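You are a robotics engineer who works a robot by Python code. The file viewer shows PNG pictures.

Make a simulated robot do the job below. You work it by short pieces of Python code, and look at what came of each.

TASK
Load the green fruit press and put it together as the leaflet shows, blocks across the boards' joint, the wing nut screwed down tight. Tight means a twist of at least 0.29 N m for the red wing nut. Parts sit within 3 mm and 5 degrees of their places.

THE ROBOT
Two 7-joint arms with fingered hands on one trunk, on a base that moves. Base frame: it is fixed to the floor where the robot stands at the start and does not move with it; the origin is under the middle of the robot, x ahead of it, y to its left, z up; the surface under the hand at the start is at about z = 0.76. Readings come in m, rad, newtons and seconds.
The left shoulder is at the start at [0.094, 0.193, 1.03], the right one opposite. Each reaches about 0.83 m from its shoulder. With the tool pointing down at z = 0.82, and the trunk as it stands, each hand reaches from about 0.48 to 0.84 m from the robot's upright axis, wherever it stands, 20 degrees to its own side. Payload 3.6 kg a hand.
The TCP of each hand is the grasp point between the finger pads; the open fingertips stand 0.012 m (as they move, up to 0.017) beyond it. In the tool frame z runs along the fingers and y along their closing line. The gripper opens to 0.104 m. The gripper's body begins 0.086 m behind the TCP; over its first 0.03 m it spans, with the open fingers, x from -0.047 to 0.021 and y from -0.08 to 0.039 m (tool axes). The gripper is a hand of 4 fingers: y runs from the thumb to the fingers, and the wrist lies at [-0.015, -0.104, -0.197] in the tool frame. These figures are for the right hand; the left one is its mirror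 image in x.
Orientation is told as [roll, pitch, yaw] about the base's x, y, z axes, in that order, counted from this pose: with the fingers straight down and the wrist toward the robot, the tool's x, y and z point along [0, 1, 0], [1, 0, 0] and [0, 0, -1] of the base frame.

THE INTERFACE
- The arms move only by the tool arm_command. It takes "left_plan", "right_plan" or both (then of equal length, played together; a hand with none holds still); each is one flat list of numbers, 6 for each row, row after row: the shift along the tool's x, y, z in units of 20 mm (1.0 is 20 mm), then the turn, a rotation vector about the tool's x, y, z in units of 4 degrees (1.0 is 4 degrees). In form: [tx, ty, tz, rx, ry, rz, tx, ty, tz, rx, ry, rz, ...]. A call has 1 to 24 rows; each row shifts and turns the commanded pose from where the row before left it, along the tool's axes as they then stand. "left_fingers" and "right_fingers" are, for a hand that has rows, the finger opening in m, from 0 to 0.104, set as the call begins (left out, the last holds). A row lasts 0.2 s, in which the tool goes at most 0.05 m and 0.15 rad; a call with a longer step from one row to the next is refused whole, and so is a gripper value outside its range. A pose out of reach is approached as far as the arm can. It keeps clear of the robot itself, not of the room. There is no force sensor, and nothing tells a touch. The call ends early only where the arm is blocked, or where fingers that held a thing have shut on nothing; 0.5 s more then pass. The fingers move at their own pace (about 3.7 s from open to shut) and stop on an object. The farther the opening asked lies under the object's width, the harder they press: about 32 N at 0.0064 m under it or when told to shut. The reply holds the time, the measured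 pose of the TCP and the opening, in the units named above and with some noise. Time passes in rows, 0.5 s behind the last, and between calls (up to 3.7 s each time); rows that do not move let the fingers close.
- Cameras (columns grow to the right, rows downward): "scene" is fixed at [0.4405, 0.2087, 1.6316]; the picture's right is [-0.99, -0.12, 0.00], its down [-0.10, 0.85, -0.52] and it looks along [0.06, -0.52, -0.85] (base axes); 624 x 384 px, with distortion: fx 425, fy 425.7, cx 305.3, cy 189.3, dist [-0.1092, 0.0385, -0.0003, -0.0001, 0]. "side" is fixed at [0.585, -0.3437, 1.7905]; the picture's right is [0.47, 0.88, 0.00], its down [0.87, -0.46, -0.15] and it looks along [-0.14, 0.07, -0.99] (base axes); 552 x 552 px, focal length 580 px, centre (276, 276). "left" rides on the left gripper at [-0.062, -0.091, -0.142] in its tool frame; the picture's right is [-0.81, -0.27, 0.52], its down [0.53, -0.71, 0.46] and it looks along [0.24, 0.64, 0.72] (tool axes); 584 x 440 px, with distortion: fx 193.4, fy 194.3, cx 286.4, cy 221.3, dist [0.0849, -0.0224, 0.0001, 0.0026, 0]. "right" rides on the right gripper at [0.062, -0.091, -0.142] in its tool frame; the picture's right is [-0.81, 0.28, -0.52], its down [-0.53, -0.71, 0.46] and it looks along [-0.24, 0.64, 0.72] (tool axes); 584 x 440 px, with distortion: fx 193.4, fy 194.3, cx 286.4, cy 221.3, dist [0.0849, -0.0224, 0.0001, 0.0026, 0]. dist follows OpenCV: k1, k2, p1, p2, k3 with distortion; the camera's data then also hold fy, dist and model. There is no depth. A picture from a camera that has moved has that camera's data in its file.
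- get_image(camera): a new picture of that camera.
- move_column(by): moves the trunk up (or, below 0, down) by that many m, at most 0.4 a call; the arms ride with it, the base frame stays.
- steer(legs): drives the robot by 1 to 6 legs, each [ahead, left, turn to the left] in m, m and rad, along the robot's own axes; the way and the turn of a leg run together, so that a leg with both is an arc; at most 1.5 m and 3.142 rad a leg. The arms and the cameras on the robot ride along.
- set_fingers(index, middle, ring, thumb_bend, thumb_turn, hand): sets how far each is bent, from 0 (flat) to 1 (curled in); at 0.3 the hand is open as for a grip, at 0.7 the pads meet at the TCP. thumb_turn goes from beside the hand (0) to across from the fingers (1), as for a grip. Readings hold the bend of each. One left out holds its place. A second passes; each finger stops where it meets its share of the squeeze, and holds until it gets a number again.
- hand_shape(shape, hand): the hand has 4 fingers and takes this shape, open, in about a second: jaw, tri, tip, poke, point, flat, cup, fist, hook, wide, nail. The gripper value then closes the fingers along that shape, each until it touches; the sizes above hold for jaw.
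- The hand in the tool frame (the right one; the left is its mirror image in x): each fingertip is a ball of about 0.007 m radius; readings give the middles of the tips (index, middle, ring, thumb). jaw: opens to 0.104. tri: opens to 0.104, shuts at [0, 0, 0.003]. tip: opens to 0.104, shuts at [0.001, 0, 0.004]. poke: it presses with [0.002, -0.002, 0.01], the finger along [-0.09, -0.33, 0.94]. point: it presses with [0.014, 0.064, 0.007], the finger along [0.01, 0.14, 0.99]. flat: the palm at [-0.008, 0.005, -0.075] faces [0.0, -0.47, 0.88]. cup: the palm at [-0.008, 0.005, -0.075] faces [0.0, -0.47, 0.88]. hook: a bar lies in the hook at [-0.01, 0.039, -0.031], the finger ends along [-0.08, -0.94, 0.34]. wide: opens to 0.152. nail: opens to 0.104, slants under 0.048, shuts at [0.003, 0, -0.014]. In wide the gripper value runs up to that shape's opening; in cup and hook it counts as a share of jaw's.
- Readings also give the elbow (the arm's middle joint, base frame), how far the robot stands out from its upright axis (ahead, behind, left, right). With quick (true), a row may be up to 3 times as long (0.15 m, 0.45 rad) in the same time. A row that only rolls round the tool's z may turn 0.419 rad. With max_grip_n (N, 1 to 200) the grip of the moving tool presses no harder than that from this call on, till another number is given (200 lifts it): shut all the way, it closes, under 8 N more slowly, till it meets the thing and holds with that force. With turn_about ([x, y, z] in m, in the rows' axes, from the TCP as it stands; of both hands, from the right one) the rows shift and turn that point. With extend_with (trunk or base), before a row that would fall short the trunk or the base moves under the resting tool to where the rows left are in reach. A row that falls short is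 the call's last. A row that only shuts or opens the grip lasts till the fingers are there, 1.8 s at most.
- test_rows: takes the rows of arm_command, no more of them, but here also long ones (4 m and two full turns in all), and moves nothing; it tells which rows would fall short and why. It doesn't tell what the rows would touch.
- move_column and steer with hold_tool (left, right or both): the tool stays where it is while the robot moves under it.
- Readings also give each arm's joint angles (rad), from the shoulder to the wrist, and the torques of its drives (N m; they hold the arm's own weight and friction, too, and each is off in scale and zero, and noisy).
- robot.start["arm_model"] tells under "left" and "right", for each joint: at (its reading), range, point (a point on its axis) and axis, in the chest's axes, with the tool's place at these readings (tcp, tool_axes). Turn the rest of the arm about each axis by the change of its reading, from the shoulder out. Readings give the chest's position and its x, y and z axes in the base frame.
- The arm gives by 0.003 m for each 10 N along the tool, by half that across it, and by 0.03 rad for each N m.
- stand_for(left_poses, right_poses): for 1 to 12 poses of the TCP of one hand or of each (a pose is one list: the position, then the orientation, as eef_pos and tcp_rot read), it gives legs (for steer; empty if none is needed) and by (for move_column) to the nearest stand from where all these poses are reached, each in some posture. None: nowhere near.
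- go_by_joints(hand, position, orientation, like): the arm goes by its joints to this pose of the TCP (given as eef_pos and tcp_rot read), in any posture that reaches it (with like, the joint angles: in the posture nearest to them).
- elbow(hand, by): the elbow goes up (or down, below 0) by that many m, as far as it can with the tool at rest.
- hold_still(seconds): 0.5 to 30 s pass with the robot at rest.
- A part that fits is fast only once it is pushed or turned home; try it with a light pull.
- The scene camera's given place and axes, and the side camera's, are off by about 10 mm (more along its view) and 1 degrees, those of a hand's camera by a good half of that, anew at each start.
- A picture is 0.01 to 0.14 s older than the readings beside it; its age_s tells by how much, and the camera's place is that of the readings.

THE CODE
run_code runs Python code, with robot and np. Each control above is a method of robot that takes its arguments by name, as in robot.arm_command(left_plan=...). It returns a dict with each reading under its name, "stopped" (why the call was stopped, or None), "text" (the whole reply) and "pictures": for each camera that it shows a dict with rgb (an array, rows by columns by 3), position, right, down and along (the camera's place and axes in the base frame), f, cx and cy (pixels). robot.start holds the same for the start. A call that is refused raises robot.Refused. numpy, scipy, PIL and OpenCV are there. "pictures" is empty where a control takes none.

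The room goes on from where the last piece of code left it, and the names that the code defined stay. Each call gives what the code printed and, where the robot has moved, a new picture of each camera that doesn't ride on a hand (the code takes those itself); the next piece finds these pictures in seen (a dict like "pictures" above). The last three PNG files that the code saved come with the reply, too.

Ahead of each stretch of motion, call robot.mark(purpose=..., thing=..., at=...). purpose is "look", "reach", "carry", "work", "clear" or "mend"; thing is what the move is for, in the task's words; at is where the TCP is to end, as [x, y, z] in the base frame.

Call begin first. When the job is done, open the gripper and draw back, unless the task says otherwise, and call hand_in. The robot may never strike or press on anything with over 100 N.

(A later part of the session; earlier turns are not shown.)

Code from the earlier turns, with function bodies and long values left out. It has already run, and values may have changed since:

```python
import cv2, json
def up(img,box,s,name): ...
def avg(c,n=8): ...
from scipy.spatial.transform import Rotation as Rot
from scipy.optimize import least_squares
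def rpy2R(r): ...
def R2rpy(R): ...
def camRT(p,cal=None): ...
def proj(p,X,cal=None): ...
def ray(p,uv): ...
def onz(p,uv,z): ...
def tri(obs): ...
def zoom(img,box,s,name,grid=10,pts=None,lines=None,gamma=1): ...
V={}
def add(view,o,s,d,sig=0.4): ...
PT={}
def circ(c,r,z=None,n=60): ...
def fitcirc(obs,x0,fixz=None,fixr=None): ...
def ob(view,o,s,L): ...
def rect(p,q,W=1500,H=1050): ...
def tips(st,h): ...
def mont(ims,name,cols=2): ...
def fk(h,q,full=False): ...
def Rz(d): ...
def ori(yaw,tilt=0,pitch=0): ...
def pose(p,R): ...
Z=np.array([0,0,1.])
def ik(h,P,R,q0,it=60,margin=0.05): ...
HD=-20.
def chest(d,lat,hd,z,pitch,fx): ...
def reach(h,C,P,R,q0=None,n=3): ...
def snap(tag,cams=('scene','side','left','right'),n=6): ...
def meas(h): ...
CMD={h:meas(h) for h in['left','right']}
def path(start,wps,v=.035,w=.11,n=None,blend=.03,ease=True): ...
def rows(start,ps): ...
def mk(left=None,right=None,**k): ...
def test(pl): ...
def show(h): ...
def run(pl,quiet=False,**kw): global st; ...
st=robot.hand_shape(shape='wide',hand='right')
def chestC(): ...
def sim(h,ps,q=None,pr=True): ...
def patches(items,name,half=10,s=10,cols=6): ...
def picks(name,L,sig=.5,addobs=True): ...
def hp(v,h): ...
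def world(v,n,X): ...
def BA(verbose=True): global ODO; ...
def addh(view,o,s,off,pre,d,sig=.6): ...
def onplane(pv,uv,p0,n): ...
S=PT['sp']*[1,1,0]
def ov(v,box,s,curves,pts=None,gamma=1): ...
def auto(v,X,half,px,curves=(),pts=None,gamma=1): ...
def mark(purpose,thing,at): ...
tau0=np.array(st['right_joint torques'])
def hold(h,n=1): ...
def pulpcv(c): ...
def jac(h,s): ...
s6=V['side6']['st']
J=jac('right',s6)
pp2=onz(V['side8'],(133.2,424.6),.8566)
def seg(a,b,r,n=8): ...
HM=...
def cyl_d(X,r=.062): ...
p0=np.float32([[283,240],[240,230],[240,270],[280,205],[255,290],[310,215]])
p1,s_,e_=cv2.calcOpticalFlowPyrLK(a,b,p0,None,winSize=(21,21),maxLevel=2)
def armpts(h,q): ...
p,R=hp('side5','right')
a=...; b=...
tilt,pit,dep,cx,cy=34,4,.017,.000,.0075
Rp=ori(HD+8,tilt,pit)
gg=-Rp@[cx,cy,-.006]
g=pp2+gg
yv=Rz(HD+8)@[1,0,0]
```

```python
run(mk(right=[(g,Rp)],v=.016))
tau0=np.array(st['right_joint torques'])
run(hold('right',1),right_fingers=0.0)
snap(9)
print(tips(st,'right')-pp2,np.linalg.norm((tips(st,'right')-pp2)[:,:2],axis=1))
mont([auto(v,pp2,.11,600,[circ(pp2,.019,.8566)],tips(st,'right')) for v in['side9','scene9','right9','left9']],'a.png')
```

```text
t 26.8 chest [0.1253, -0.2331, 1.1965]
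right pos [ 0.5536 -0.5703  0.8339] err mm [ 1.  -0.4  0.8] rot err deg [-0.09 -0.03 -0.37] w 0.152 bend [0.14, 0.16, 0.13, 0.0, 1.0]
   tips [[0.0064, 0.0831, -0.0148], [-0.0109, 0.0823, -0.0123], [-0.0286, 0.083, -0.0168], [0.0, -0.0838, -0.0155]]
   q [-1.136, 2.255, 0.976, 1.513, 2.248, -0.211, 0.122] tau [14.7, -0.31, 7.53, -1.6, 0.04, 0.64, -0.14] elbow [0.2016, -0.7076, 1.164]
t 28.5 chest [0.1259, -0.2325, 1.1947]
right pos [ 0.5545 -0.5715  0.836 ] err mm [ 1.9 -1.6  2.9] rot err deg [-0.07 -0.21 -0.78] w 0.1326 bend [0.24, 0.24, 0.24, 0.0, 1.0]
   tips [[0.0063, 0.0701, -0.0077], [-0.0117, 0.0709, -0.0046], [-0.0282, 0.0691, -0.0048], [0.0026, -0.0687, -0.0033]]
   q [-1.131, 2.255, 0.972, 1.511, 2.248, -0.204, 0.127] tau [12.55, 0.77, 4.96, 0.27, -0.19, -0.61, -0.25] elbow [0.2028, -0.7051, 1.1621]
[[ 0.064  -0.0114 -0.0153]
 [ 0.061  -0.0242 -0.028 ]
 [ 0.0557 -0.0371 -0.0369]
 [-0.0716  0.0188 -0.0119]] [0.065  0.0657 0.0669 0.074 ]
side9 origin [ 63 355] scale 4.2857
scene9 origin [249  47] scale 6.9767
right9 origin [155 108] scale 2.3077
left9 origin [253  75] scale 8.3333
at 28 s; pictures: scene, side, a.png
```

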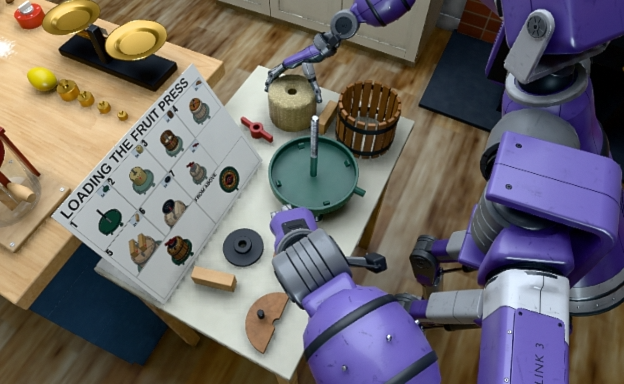

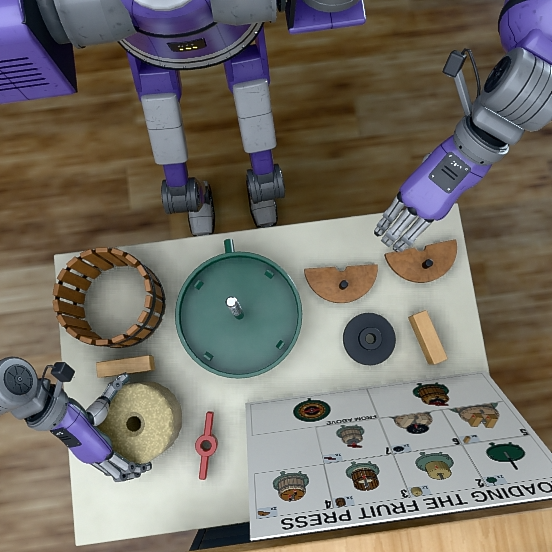

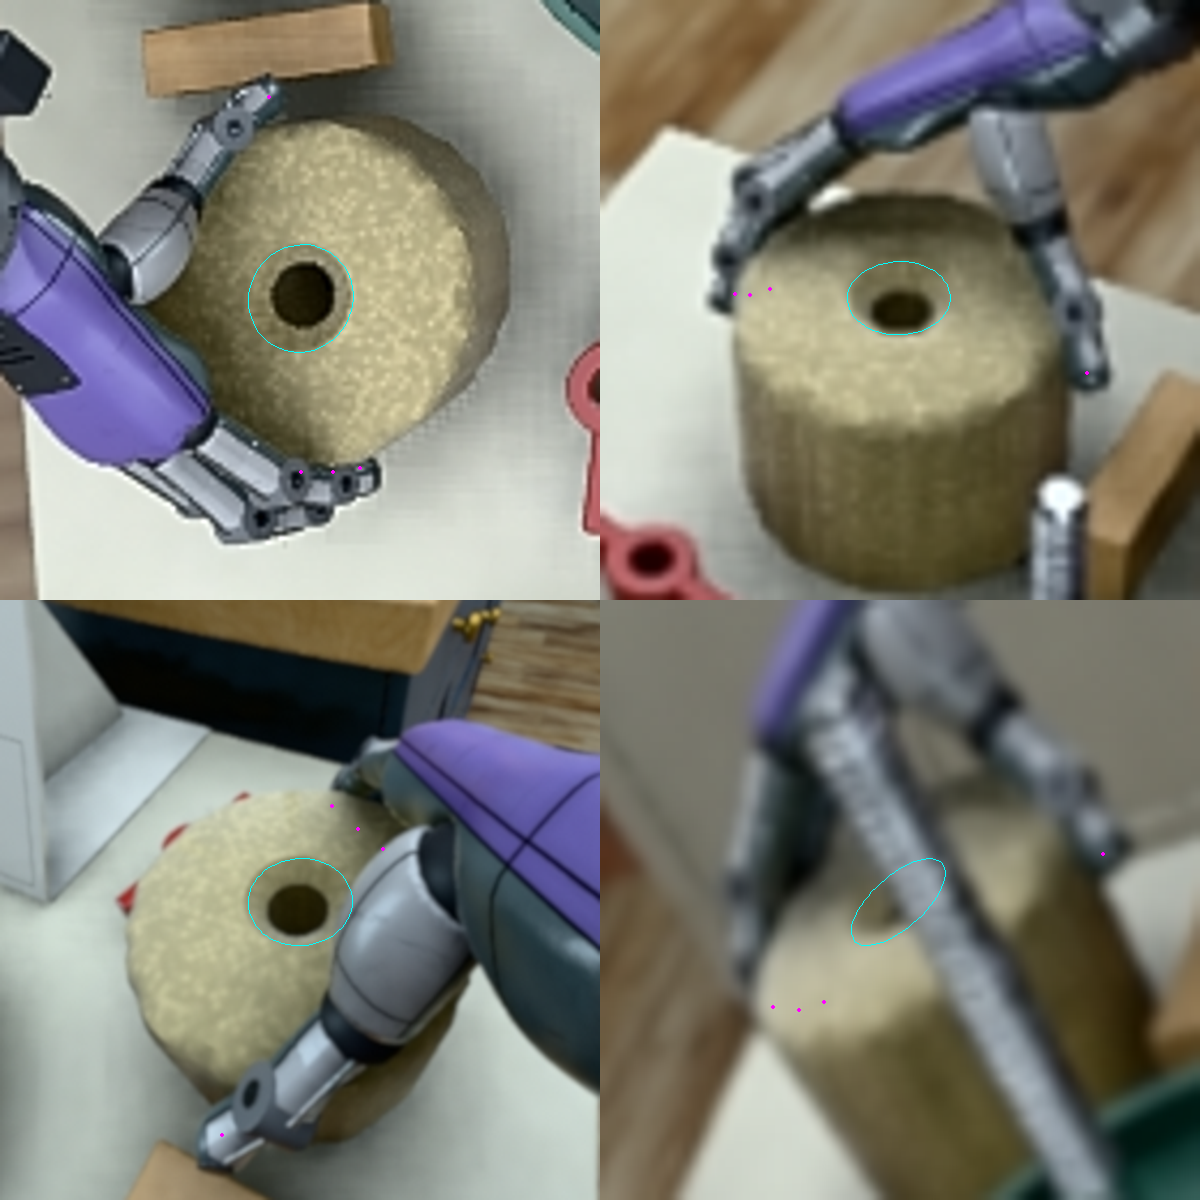

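```python
g=g-.009*yv-.001*Z
mark('mend','fruit pulp',g)
pl=mk(right=[(g,Rp)],n=3); pl['right']=[CMD['right']]*2+pl['right']
run(pl,right_fingers=.152)
run(hold('right',1),right_fingers=0.0)
snap(10)
print(tips(st,'right')-pp2,np.linalg.norm((tips(st,'right')-pp2)[:,:2],axis=1))
mont([auto(v,pp2,.11,600,[circ(pp2,.019,.8566)],tips(st,'right')) for v in['side10','scene10','right10','left10']],'a.png')
```

```text
t 30.8 chest [0.126, -0.2325, 1.1947]
right pos [ 0.5451 -0.569   0.8328] err mm [ 1.3 -0.9  0.7] rot err deg [-0.18  0.11 -0.48] w 0.1519 bend [0.13, 0.16, 0.13, 0.0, 1.0]
   tips [[0.0061, 0.0841, -0.015], [-0.0112, 0.083, -0.0134], [-0.0278, 0.0836, -0.0173], [0.0, -0.0846, -0.0163]]
   q [-1.119, 2.239, 0.946, 1.546, 2.234, -0.19, 0.136] tau [13.38, -0.47, 7.04, -1.15, 0.08, 0.13, -0.17] elbow [0.1985, -0.7036, 1.1671]
t 32.7 chest [0.1259, -0.2326, 1.1947]
right pos [ 0.5455 -0.5694  0.8331] err mm [ 1.7 -1.3  1. ] rot err deg [-0.18  0.11 -0.48] w 0.1463 bend [0.14, 0.18, 0.18, 0.0, 1.0]
   tips [[0.0056, 0.0833, -0.0147], [-0.0103, 0.0814, -0.0109], [-0.0268, 0.0772, -0.0118], [0.0008, -0.0738, -0.0089]]
   q [-1.121, 2.239, 0.948, 1.545, 2.236, -0.192, 0.136] tau [13.57, -0.22, 6.06, -0.17, 0.05, -0.05, -0.12] elbow [0.1985, -0.7036, 1.1671]
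[[ 0.0674 -0.0162 -0.0141]
 [ 0.0623 -0.0264 -0.026 ]
 [ 0.0545 -0.0393 -0.0341]
 [-0.0863  0.0171 -0.0104]] [0.0693 0.0677 0.0672 0.088 ]
side10 origin [ 63 355] scale 4.2857
scene10 origin [249  47] scale 6.9767
right10 origin [163 100] scale 2.381
left10 origin [253  75] scale 8.3333
at 33 s; pictures: scene, side, a.png
```

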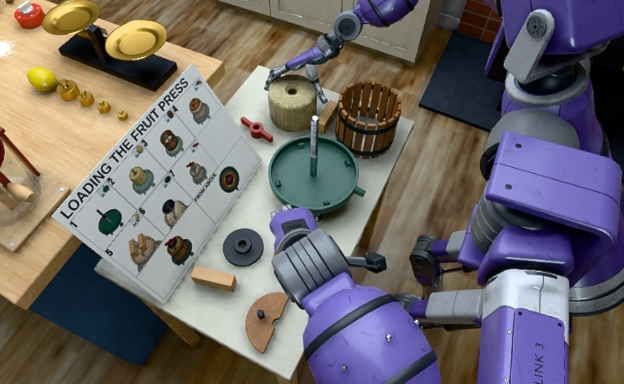

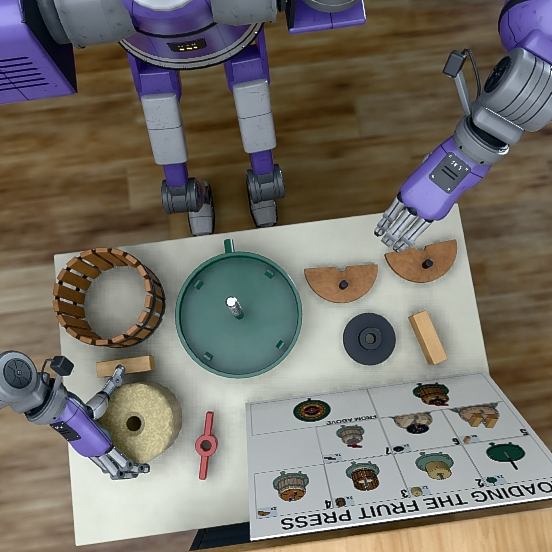

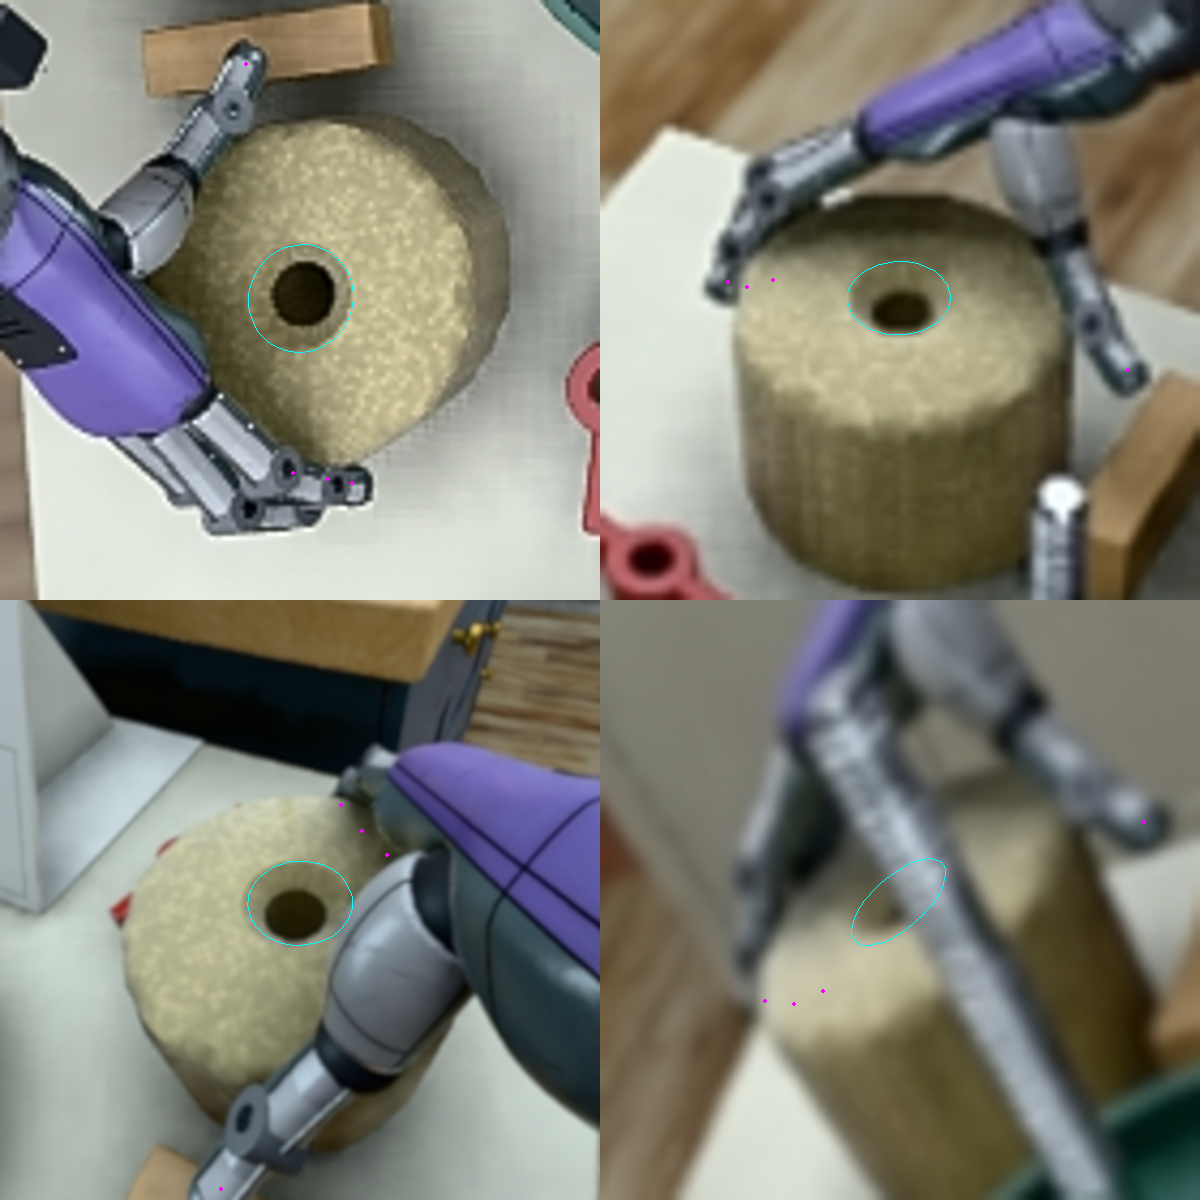

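```python
snap(11)
mont([auto(v,pp2,.11,600,[circ(pp2,.019,.8566)],tips(st,'right')) for v in['side11','scene11','right11','left11']],'a.png')
```

```text
side11 origin [ 63 355] scale 4.2857
scene11 origin [249  47] scale 6.9767
right11 origin [163 100] scale 2.381
left11 origin [253  75] scale 8.3333
at 33 s; pictures: a.png
```

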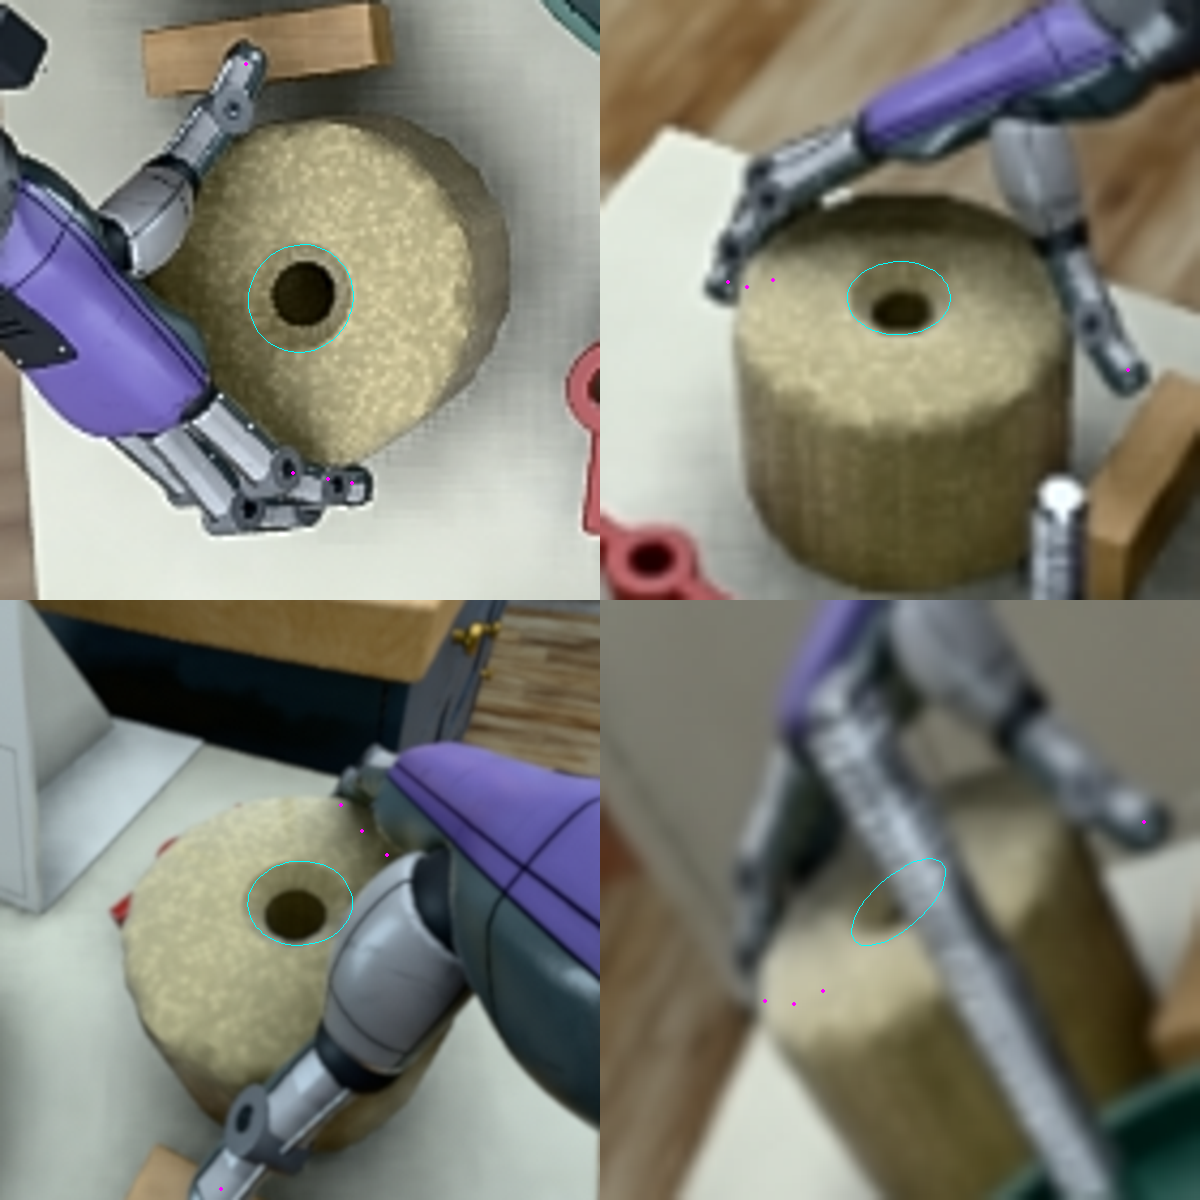

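```python
st=robot.set_fingers(index=.7,middle=.7,ring=.7,thumb_bend=.9,hand='right'); show('right'); print(st['t'],st['stopped'])
snap(12)
print(tips(st,'right')-pp2,np.linalg.norm((tips(st,'right')-pp2)[:,:2],axis=1))
mont([auto(v,pp2,.11,600,[circ(pp2,.019,.8566)],tips(st,'right')) for v in['side12','scene12','right12','left12']],'a.png')
```

```text
right pos [ 0.545  -0.569   0.8365] err mm [ 1.2 -0.9  4.4] rot err deg [-0.29 -0.69 -0.65] w 0.1223 bend [0.17, 0.2, 0.22, 0.0, 1.0]
   tips [[0.0069, 0.0789, -0.01], [-0.0124, 0.0766, -0.0049], [-0.0369, 0.0705, -0.0069], [-0.0125, -0.0569, 0.0]]
   q [-1.101, 2.238, 0.932, 1.557, 2.229, -0.176, 0.148] tau [9.86, 0.43, 2.98, -0.89, -0.38, -0.45, -0.3] elbow [0.1975, -0.7088, 1.166]
34.0 None
[[ 0.063  -0.0114 -0.0125]
 [ 0.057  -0.0236 -0.0273]
 [ 0.0457 -0.043  -0.0389]
 [-0.0727  0.0083 -0.0238]] [0.064  0.0617 0.0628 0.0731]
side12 origin [ 63 355] scale 4.2857
scene12 origin [249  47] scale 6.9767
right12 origin [163 106] scale 2.4194
left12 origin [253  75] scale 8.3333
at 34 s; pictures: scene, side, a.png
```

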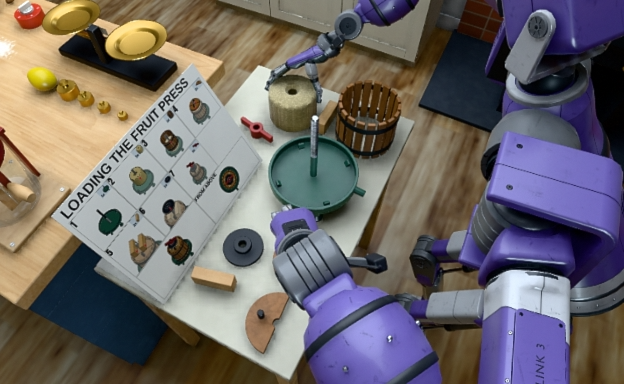

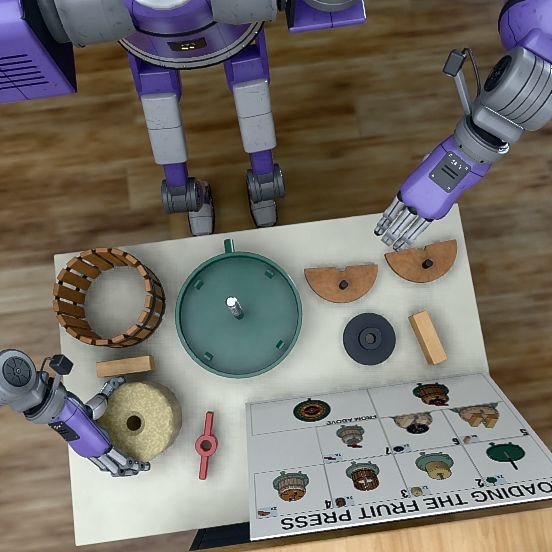

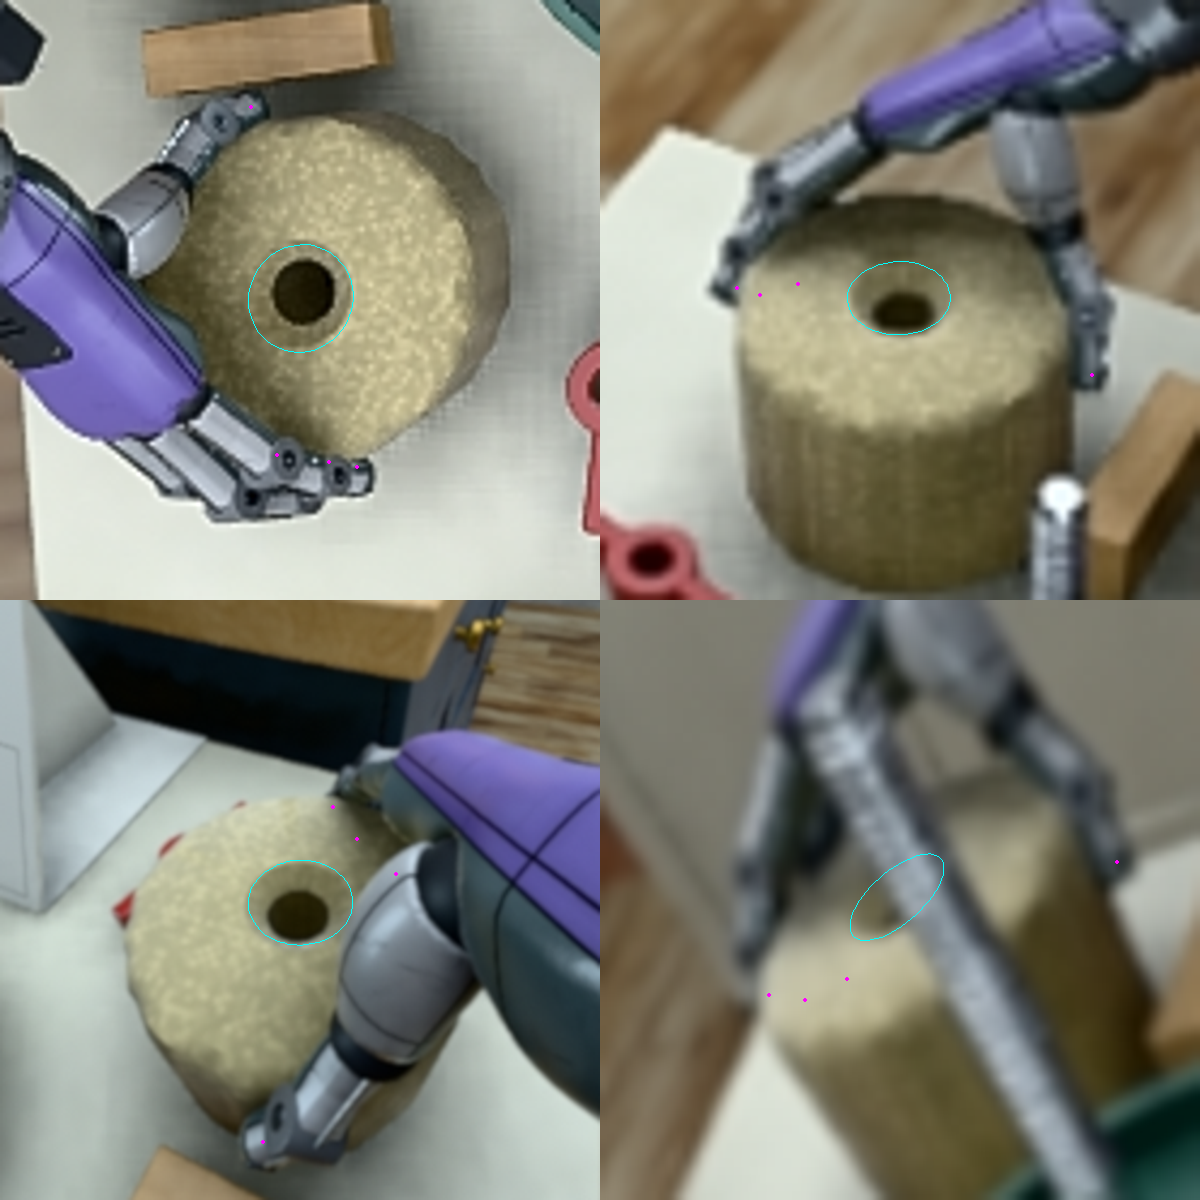

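```python
def holec(v):
    im=cv2.cvtColor(V[v]['rgb'],cv2.COLOR_RGB2GRAY).astype(float)[205:275,245:315]
    from scipy import ndimage as ni
    m=im<70; lab,n=ni.label(m); best=None
    for i in range(1,n+1):
        ys,xs=np.nonzero(lab==i)
        if len(xs)>100 and xs.max()<69: best=(xs.mean()+245.5,ys.mean()+205.5,len(xs))
    return np.round(best,2) if best else None
print(holec('right12'))
mark('carry','fruit pulp',g+S-pp2*[1,1,0]+.054*Z)
run(mk(right=[(g+.016*Z,Rp)],n=3)); snap(13); print(holec('right13'))
mont([auto(v,pp2,.11,600,pulpcv(pp2+.012*Z),tips(st,'right')) for v in['side13','scene13','right13','left13']],'a.png')
```

```text
[286.46 236.57 411.  ]
t 35.0 chest [0.1259, -0.2345, 1.1945]
right pos [ 0.543  -0.5675  0.8433] err mm [-0.8  0.6 -4.8] rot err deg [ 0.31  0.18 -0.22] w 0.1207 bend [0.18, 0.19, 0.21, 0.0, 1.0]
   tips [[0.0074, 0.0781, -0.0102], [-0.0148, 0.0774, -0.0053], [-0.0389, 0.0722, -0.0069], [-0.0171, -0.0552, -0.0018]]
   q [-1.073, 2.229, 0.92, 1.578, 2.227, -0.199, 0.164] tau [20.27, 0.73, 12.39, -1.82, 0.66, 1.72, 0.16] elbow [0.1921, -0.7111, 1.1754]
[288.26 239.07 404.  ]
side13 origin [ 63 355] scale 4.2857
scene13 origin [249  47] scale 6.9767
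right13 origin [169 111] scale 2.5
left13 origin [253  75] scale 8.3333
at 35 s; pictures: scene, side, a.png
```

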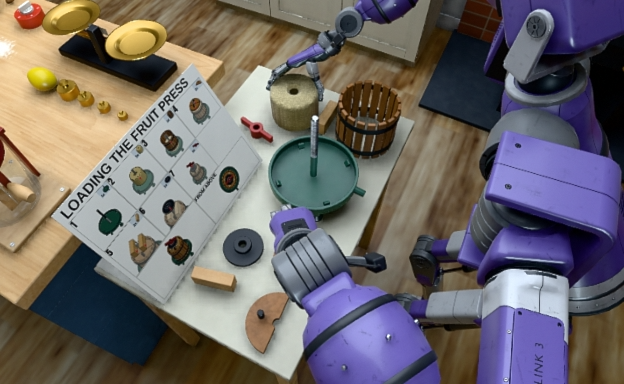

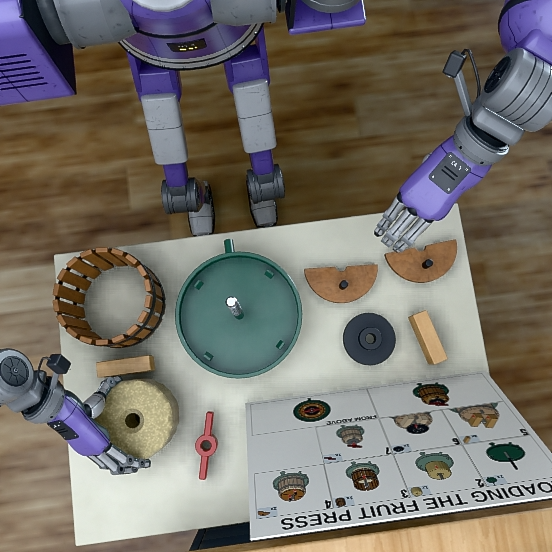

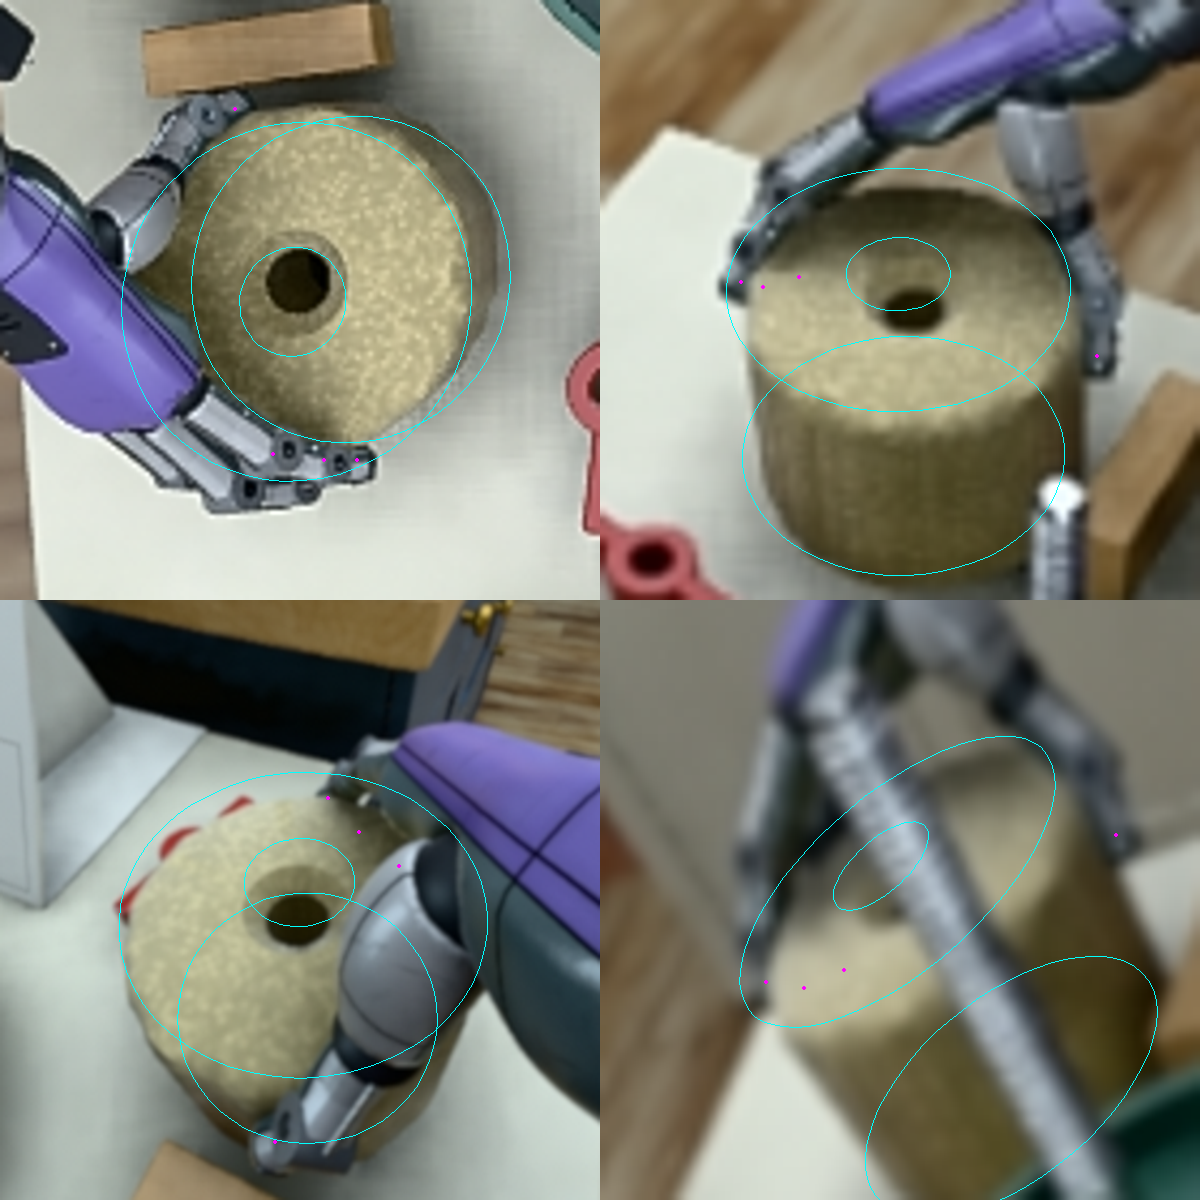

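```python
snap(14); print(holec('right14'))
run(mk(right=[(g+.04*Z,Rp)],n=4)); snap(15); print(holec('right15'))
mont([auto(v,pp2+.02*Z,.11,600,pulpcv(pp2+.03*Z-.006*yv),tips(st,'right')) for v in['side15','scene15','right15','left15']],'a.png')
```

```text
[288.29 239.05 408.  ]
t 36.2 chest [0.126, -0.2346, 1.1946]
right pos [ 0.5446 -0.5672  0.8725] err mm [0.8 0.9 0.4] rot err deg [ 0.31  0.18 -0.22] w 0.1206 bend [0.18, 0.19, 0.21, 0.0, 1.0]
   tips [[0.0074, 0.0781, -0.0102], [-0.0148, 0.0774, -0.0053], [-0.0389, 0.0722, -0.0069], [-0.0171, -0.0552, -0.0018]]
   q [-0.967, 2.218, 0.864, 1.621, 2.21, -0.223, 0.227] tau [20.41, 1.61, 11.48, -2.04, 0.51, 2.03, 0.16] elbow [0.1941, -0.7119, 1.1926]
[288.29 239.32 409.  ]
side15 origin [ 58 354] scale 4.1667
scene15 origin [249  41] scale 6.9767
right15 origin [173 122] scale 2.5862
left15 origin [248  67] scale 8.1081
at 36 s; pictures: scene, side, a.png
```

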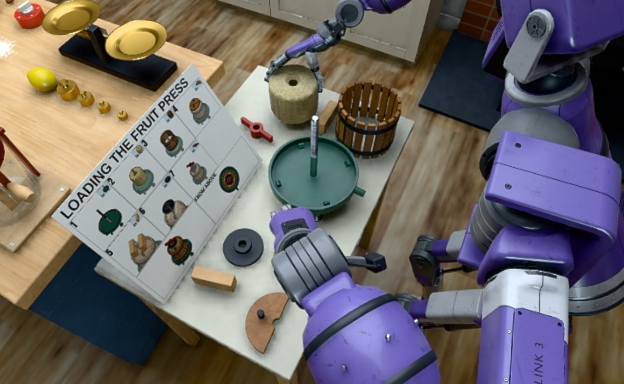

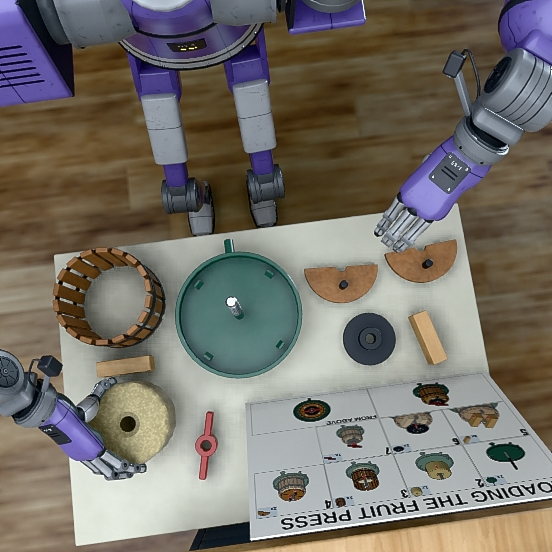

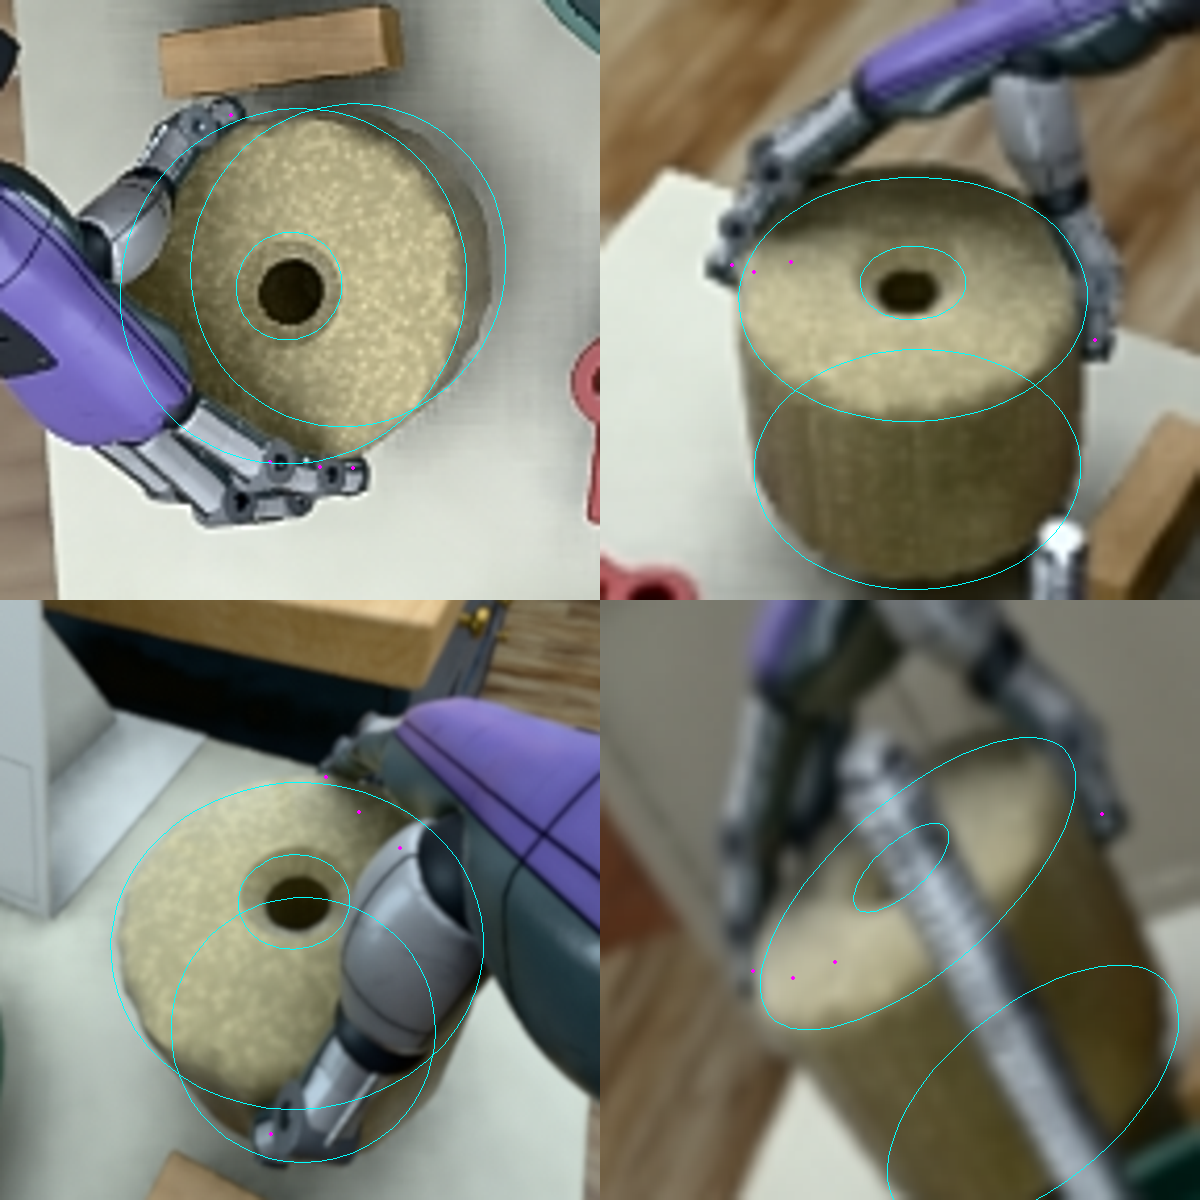

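```python
from scipy.ndimage import map_coordinates, gaussian_filter
def samp(im,uv): return map_coordinates(im,[uv[:,1]-.5,uv[:,0]-.5],order=1,mode='nearest')
def pulpmask(rgb):
    r,g_,b=[gaussian_filter(rgb[...,i].astype(float),1) for i in range(3)]
    return ((g_-b)/(g_+5)>.12)&(r/(g_+1)<1.13)&(r/(g_+1)>.93)
aa=np.linspace(0,2*np.pi,160,endpoint=False)
MP=[];MN=[]
for r_,z_,nr,nz in [(r,0,0,1) for r in np.arange(.02,.055,.0015)]+[(r,r-.019,-.7,.7) for r in np.arange(.009,.0195,.001)]+[(.063,z,1,0) for z in np.arange(-.09,-.011,.002)]:
    MP.append(np.c_[r_*np.cos(aa),r_*np.sin(aa),aa*0+z_]);MN.append(np.c_[nr*np.cos(aa),nr*np.sin(aa),aa*0+nz])
MP=np.concatenate(MP);MN=np.concatenate(MN)
def track_pulp(tag,x0,ref=10,cams=('side','scene','right')):
    x=np.array(x0,float)
    for sg in(2.5,1.3,.7):
        D=[]
        for c in cams:
            a,b=V[c+str(ref)],V[c+str(tag)]
            f=lambda im:(lambda L:gaussian_filter(L,sg)-gaussian_filter(L,3*sg))(np.log(im[...,1]+20.))
            X=MP+pp2; d=camRT(a)[1]-X; d/=np.linalg.norm(d,axis=1)[:,None]
            er=lambda im:cv2.erode(pulpmask(im).astype(np.uint8),np.ones((7,7),np.uint8)).astype(float)
            m=((d*MN).sum(1)>.35)&(samp(er(a['rgb']),proj(a,X))>.9)&(samp(er(b['rgb']),proj(b,Rot.from_rotvec(x[3:]).apply(MP)+x[:3]))>.9)
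            D.append((b,f(b['rgb']),MP[m],samp(f(a['rgb']),proj(a,X[m]))))
        s=least_squares(lambda x:np.concatenate([samp(I,proj(b,Rot.from_rotvec(x[3:]).apply(M)+x[:3]))-v for b,I,M,v in D]),x,x_scale=[.001]*3+[.02]*3,loss='soft_l1',f_scale=.03,max_nfev=40); x=s.x
    print('top',x[:3],'rot deg',np.degrees(x[3:]),'rms',s.fun.std(),np.concatenate([d[3] for d in D]).std()); return x
def pulpcv2(x): return [Rot.from_rotvec(x[3:]).apply(c)+x[:3] for c in pulpcv(np.zeros(3))]
x=track_pulp(15,np.r_[pp2+.032*Z-.005*yv,0,0,0])
mont([auto(v,pp2+.0*Z,.11,600,pulpcv2(x)) for v in['side15','scene15','right15','left15']],'a.png')
```

```text
top [ 0.5572 -0.5755  0.8875] rot deg [-3.9158  0.6337  2.8187] rms 0.021834139805114776 0.05434850459139638
side15 origin [ 63 355] scale 4.2857
scene15 origin [249  47] scale 6.9767
right15 origin [182 142] scale 2.8037
left15 origin [253  75] scale 8.3333
at 36 s; pictures: a.png
```

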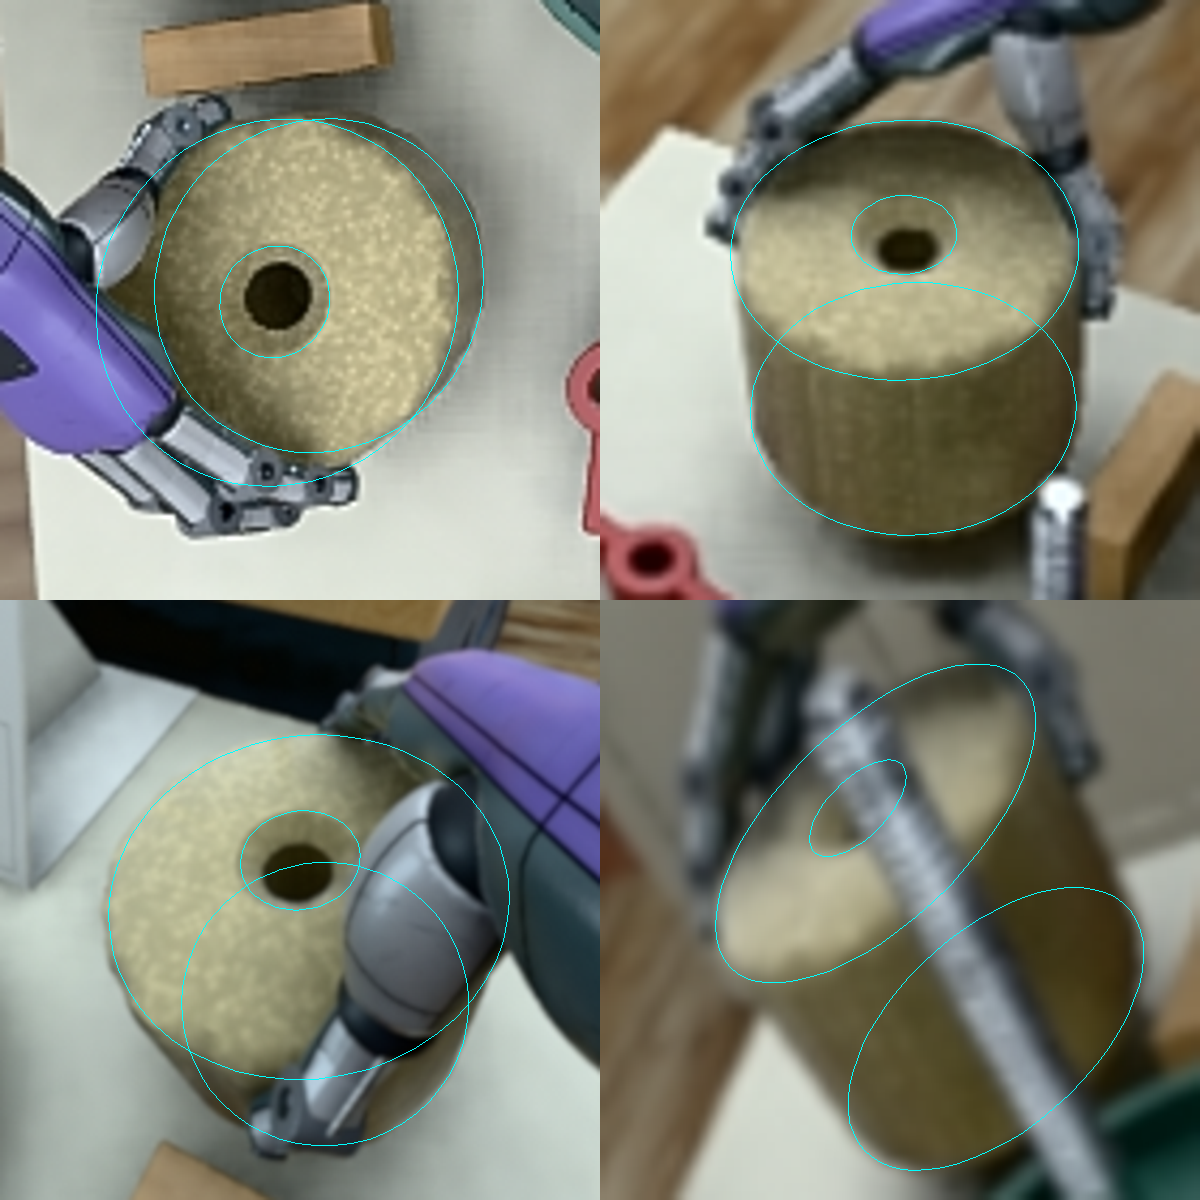

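```python
def inhand(h,x):
    p,R=meas(h); return R.T@(x[:3]-p),R.T@Rot.from_rotvec(x[3:]).as_matrix()
def level(n):
    a=np.cross(n,Z); return Rot.from_rotvec(a/max(1e-9,np.linalg.norm(a))*np.arccos(np.clip(n@Z,-1,1))).as_matrix()
pt,Rt=inhand('right',x)
R2=level(Rp@Rt@Z)@Rp; top=S+1.122*Z-R2@pt
print(pt,R2.T@Z)
mid=g+.16*Z+.04*(top-g)
run(mk(right=[(mid,R2)],v=.019)); snap(16,('right',)); hc=holec('right16'); print(hc)
if hc is not None and abs(hc[1]-239.3)<1.5:
    run(mk(right=[(np.r_[(mid+.3*(top-mid))[:2],top[2]+.003],R2),(top,R2)],v=.02))
    snap(17); print(holec('right17'))
    p,R=meas('right'); x=track_pulp(17,np.r_[p+R@pt,Rot.from_matrix(R@Rt).as_rotvec()]); print(x[:3]-S)
    mont([auto(v,x[:3]-.06*Z,.11,600,pulpcv2(x),[PT['sp']]) for v in['side17','scene17','right17','left17']],'a.png')
```

```text
[ 0.0045  0.0129 -0.0163] [ 0.6169 -0.0791 -0.7831]
t 38.5 chest [0.1257, -0.2333, 1.1946]
right pos [ 0.5418 -0.5615  1.0038] err mm [ 1.  -2.5  0.7] rot err deg [-0.05  0.12 -0.4 ] w 0.1206 bend [0.18, 0.19, 0.21, 0.0, 1.0]
   tips [[0.0074, 0.0781, -0.0102], [-0.0148, 0.0774, -0.0053], [-0.0389, 0.0722, -0.0069], [-0.0171, -0.0552, -0.0018]]
   q [-0.599, 2.15, 0.784, 1.756, 2.267, -0.414, 0.37] tau [17.93, 4.9, 12.54, -3.6, 0.98, 2.11, 0.09] elbow [0.1567, -0.7138, 1.261]
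[288.36 239.47 403.  ]
t 41.9 chest [0.1255, -0.2324, 1.1944]
right pos [ 0.4707 -0.3416  1.1074] err mm [ 1.3 -1.1 -0.1] rot err deg [-0.02 -0.01  0.06] w 0.1205 bend [0.18, 0.19, 0.21, 0.0, 1.0]
   tips [[0.0074, 0.0781, -0.0102], [-0.0148, 0.0774, -0.0053], [-0.0389, 0.0722, -0.0069], [-0.0185, -0.0547, -0.0019]]
   q [-0.117, 2.499, 0.763, 2.34, 1.276, -0.354, 2.032] tau [13.92, -0.24, 9.24, -7.19, -0.59, 1.58, 0.11] elbow [0.171, -0.636, 1.394]
[288.5 239.5 408. ]
top [ 0.484  -0.3494  1.1216] rot deg [-0.0684  0.4102  3.2456] rms 0.033917240526272534 0.054544945689700704
[0.0021 0.0004 1.1216]
side17 origin [142 211] scale 3.4483
scene17 origin [256  39] scale 5.0847
right17 origin [198 168] scale 3.125
left17 origin [183 -29] scale 3.9474
at 42 s; pictures: scene, side, a.png
```

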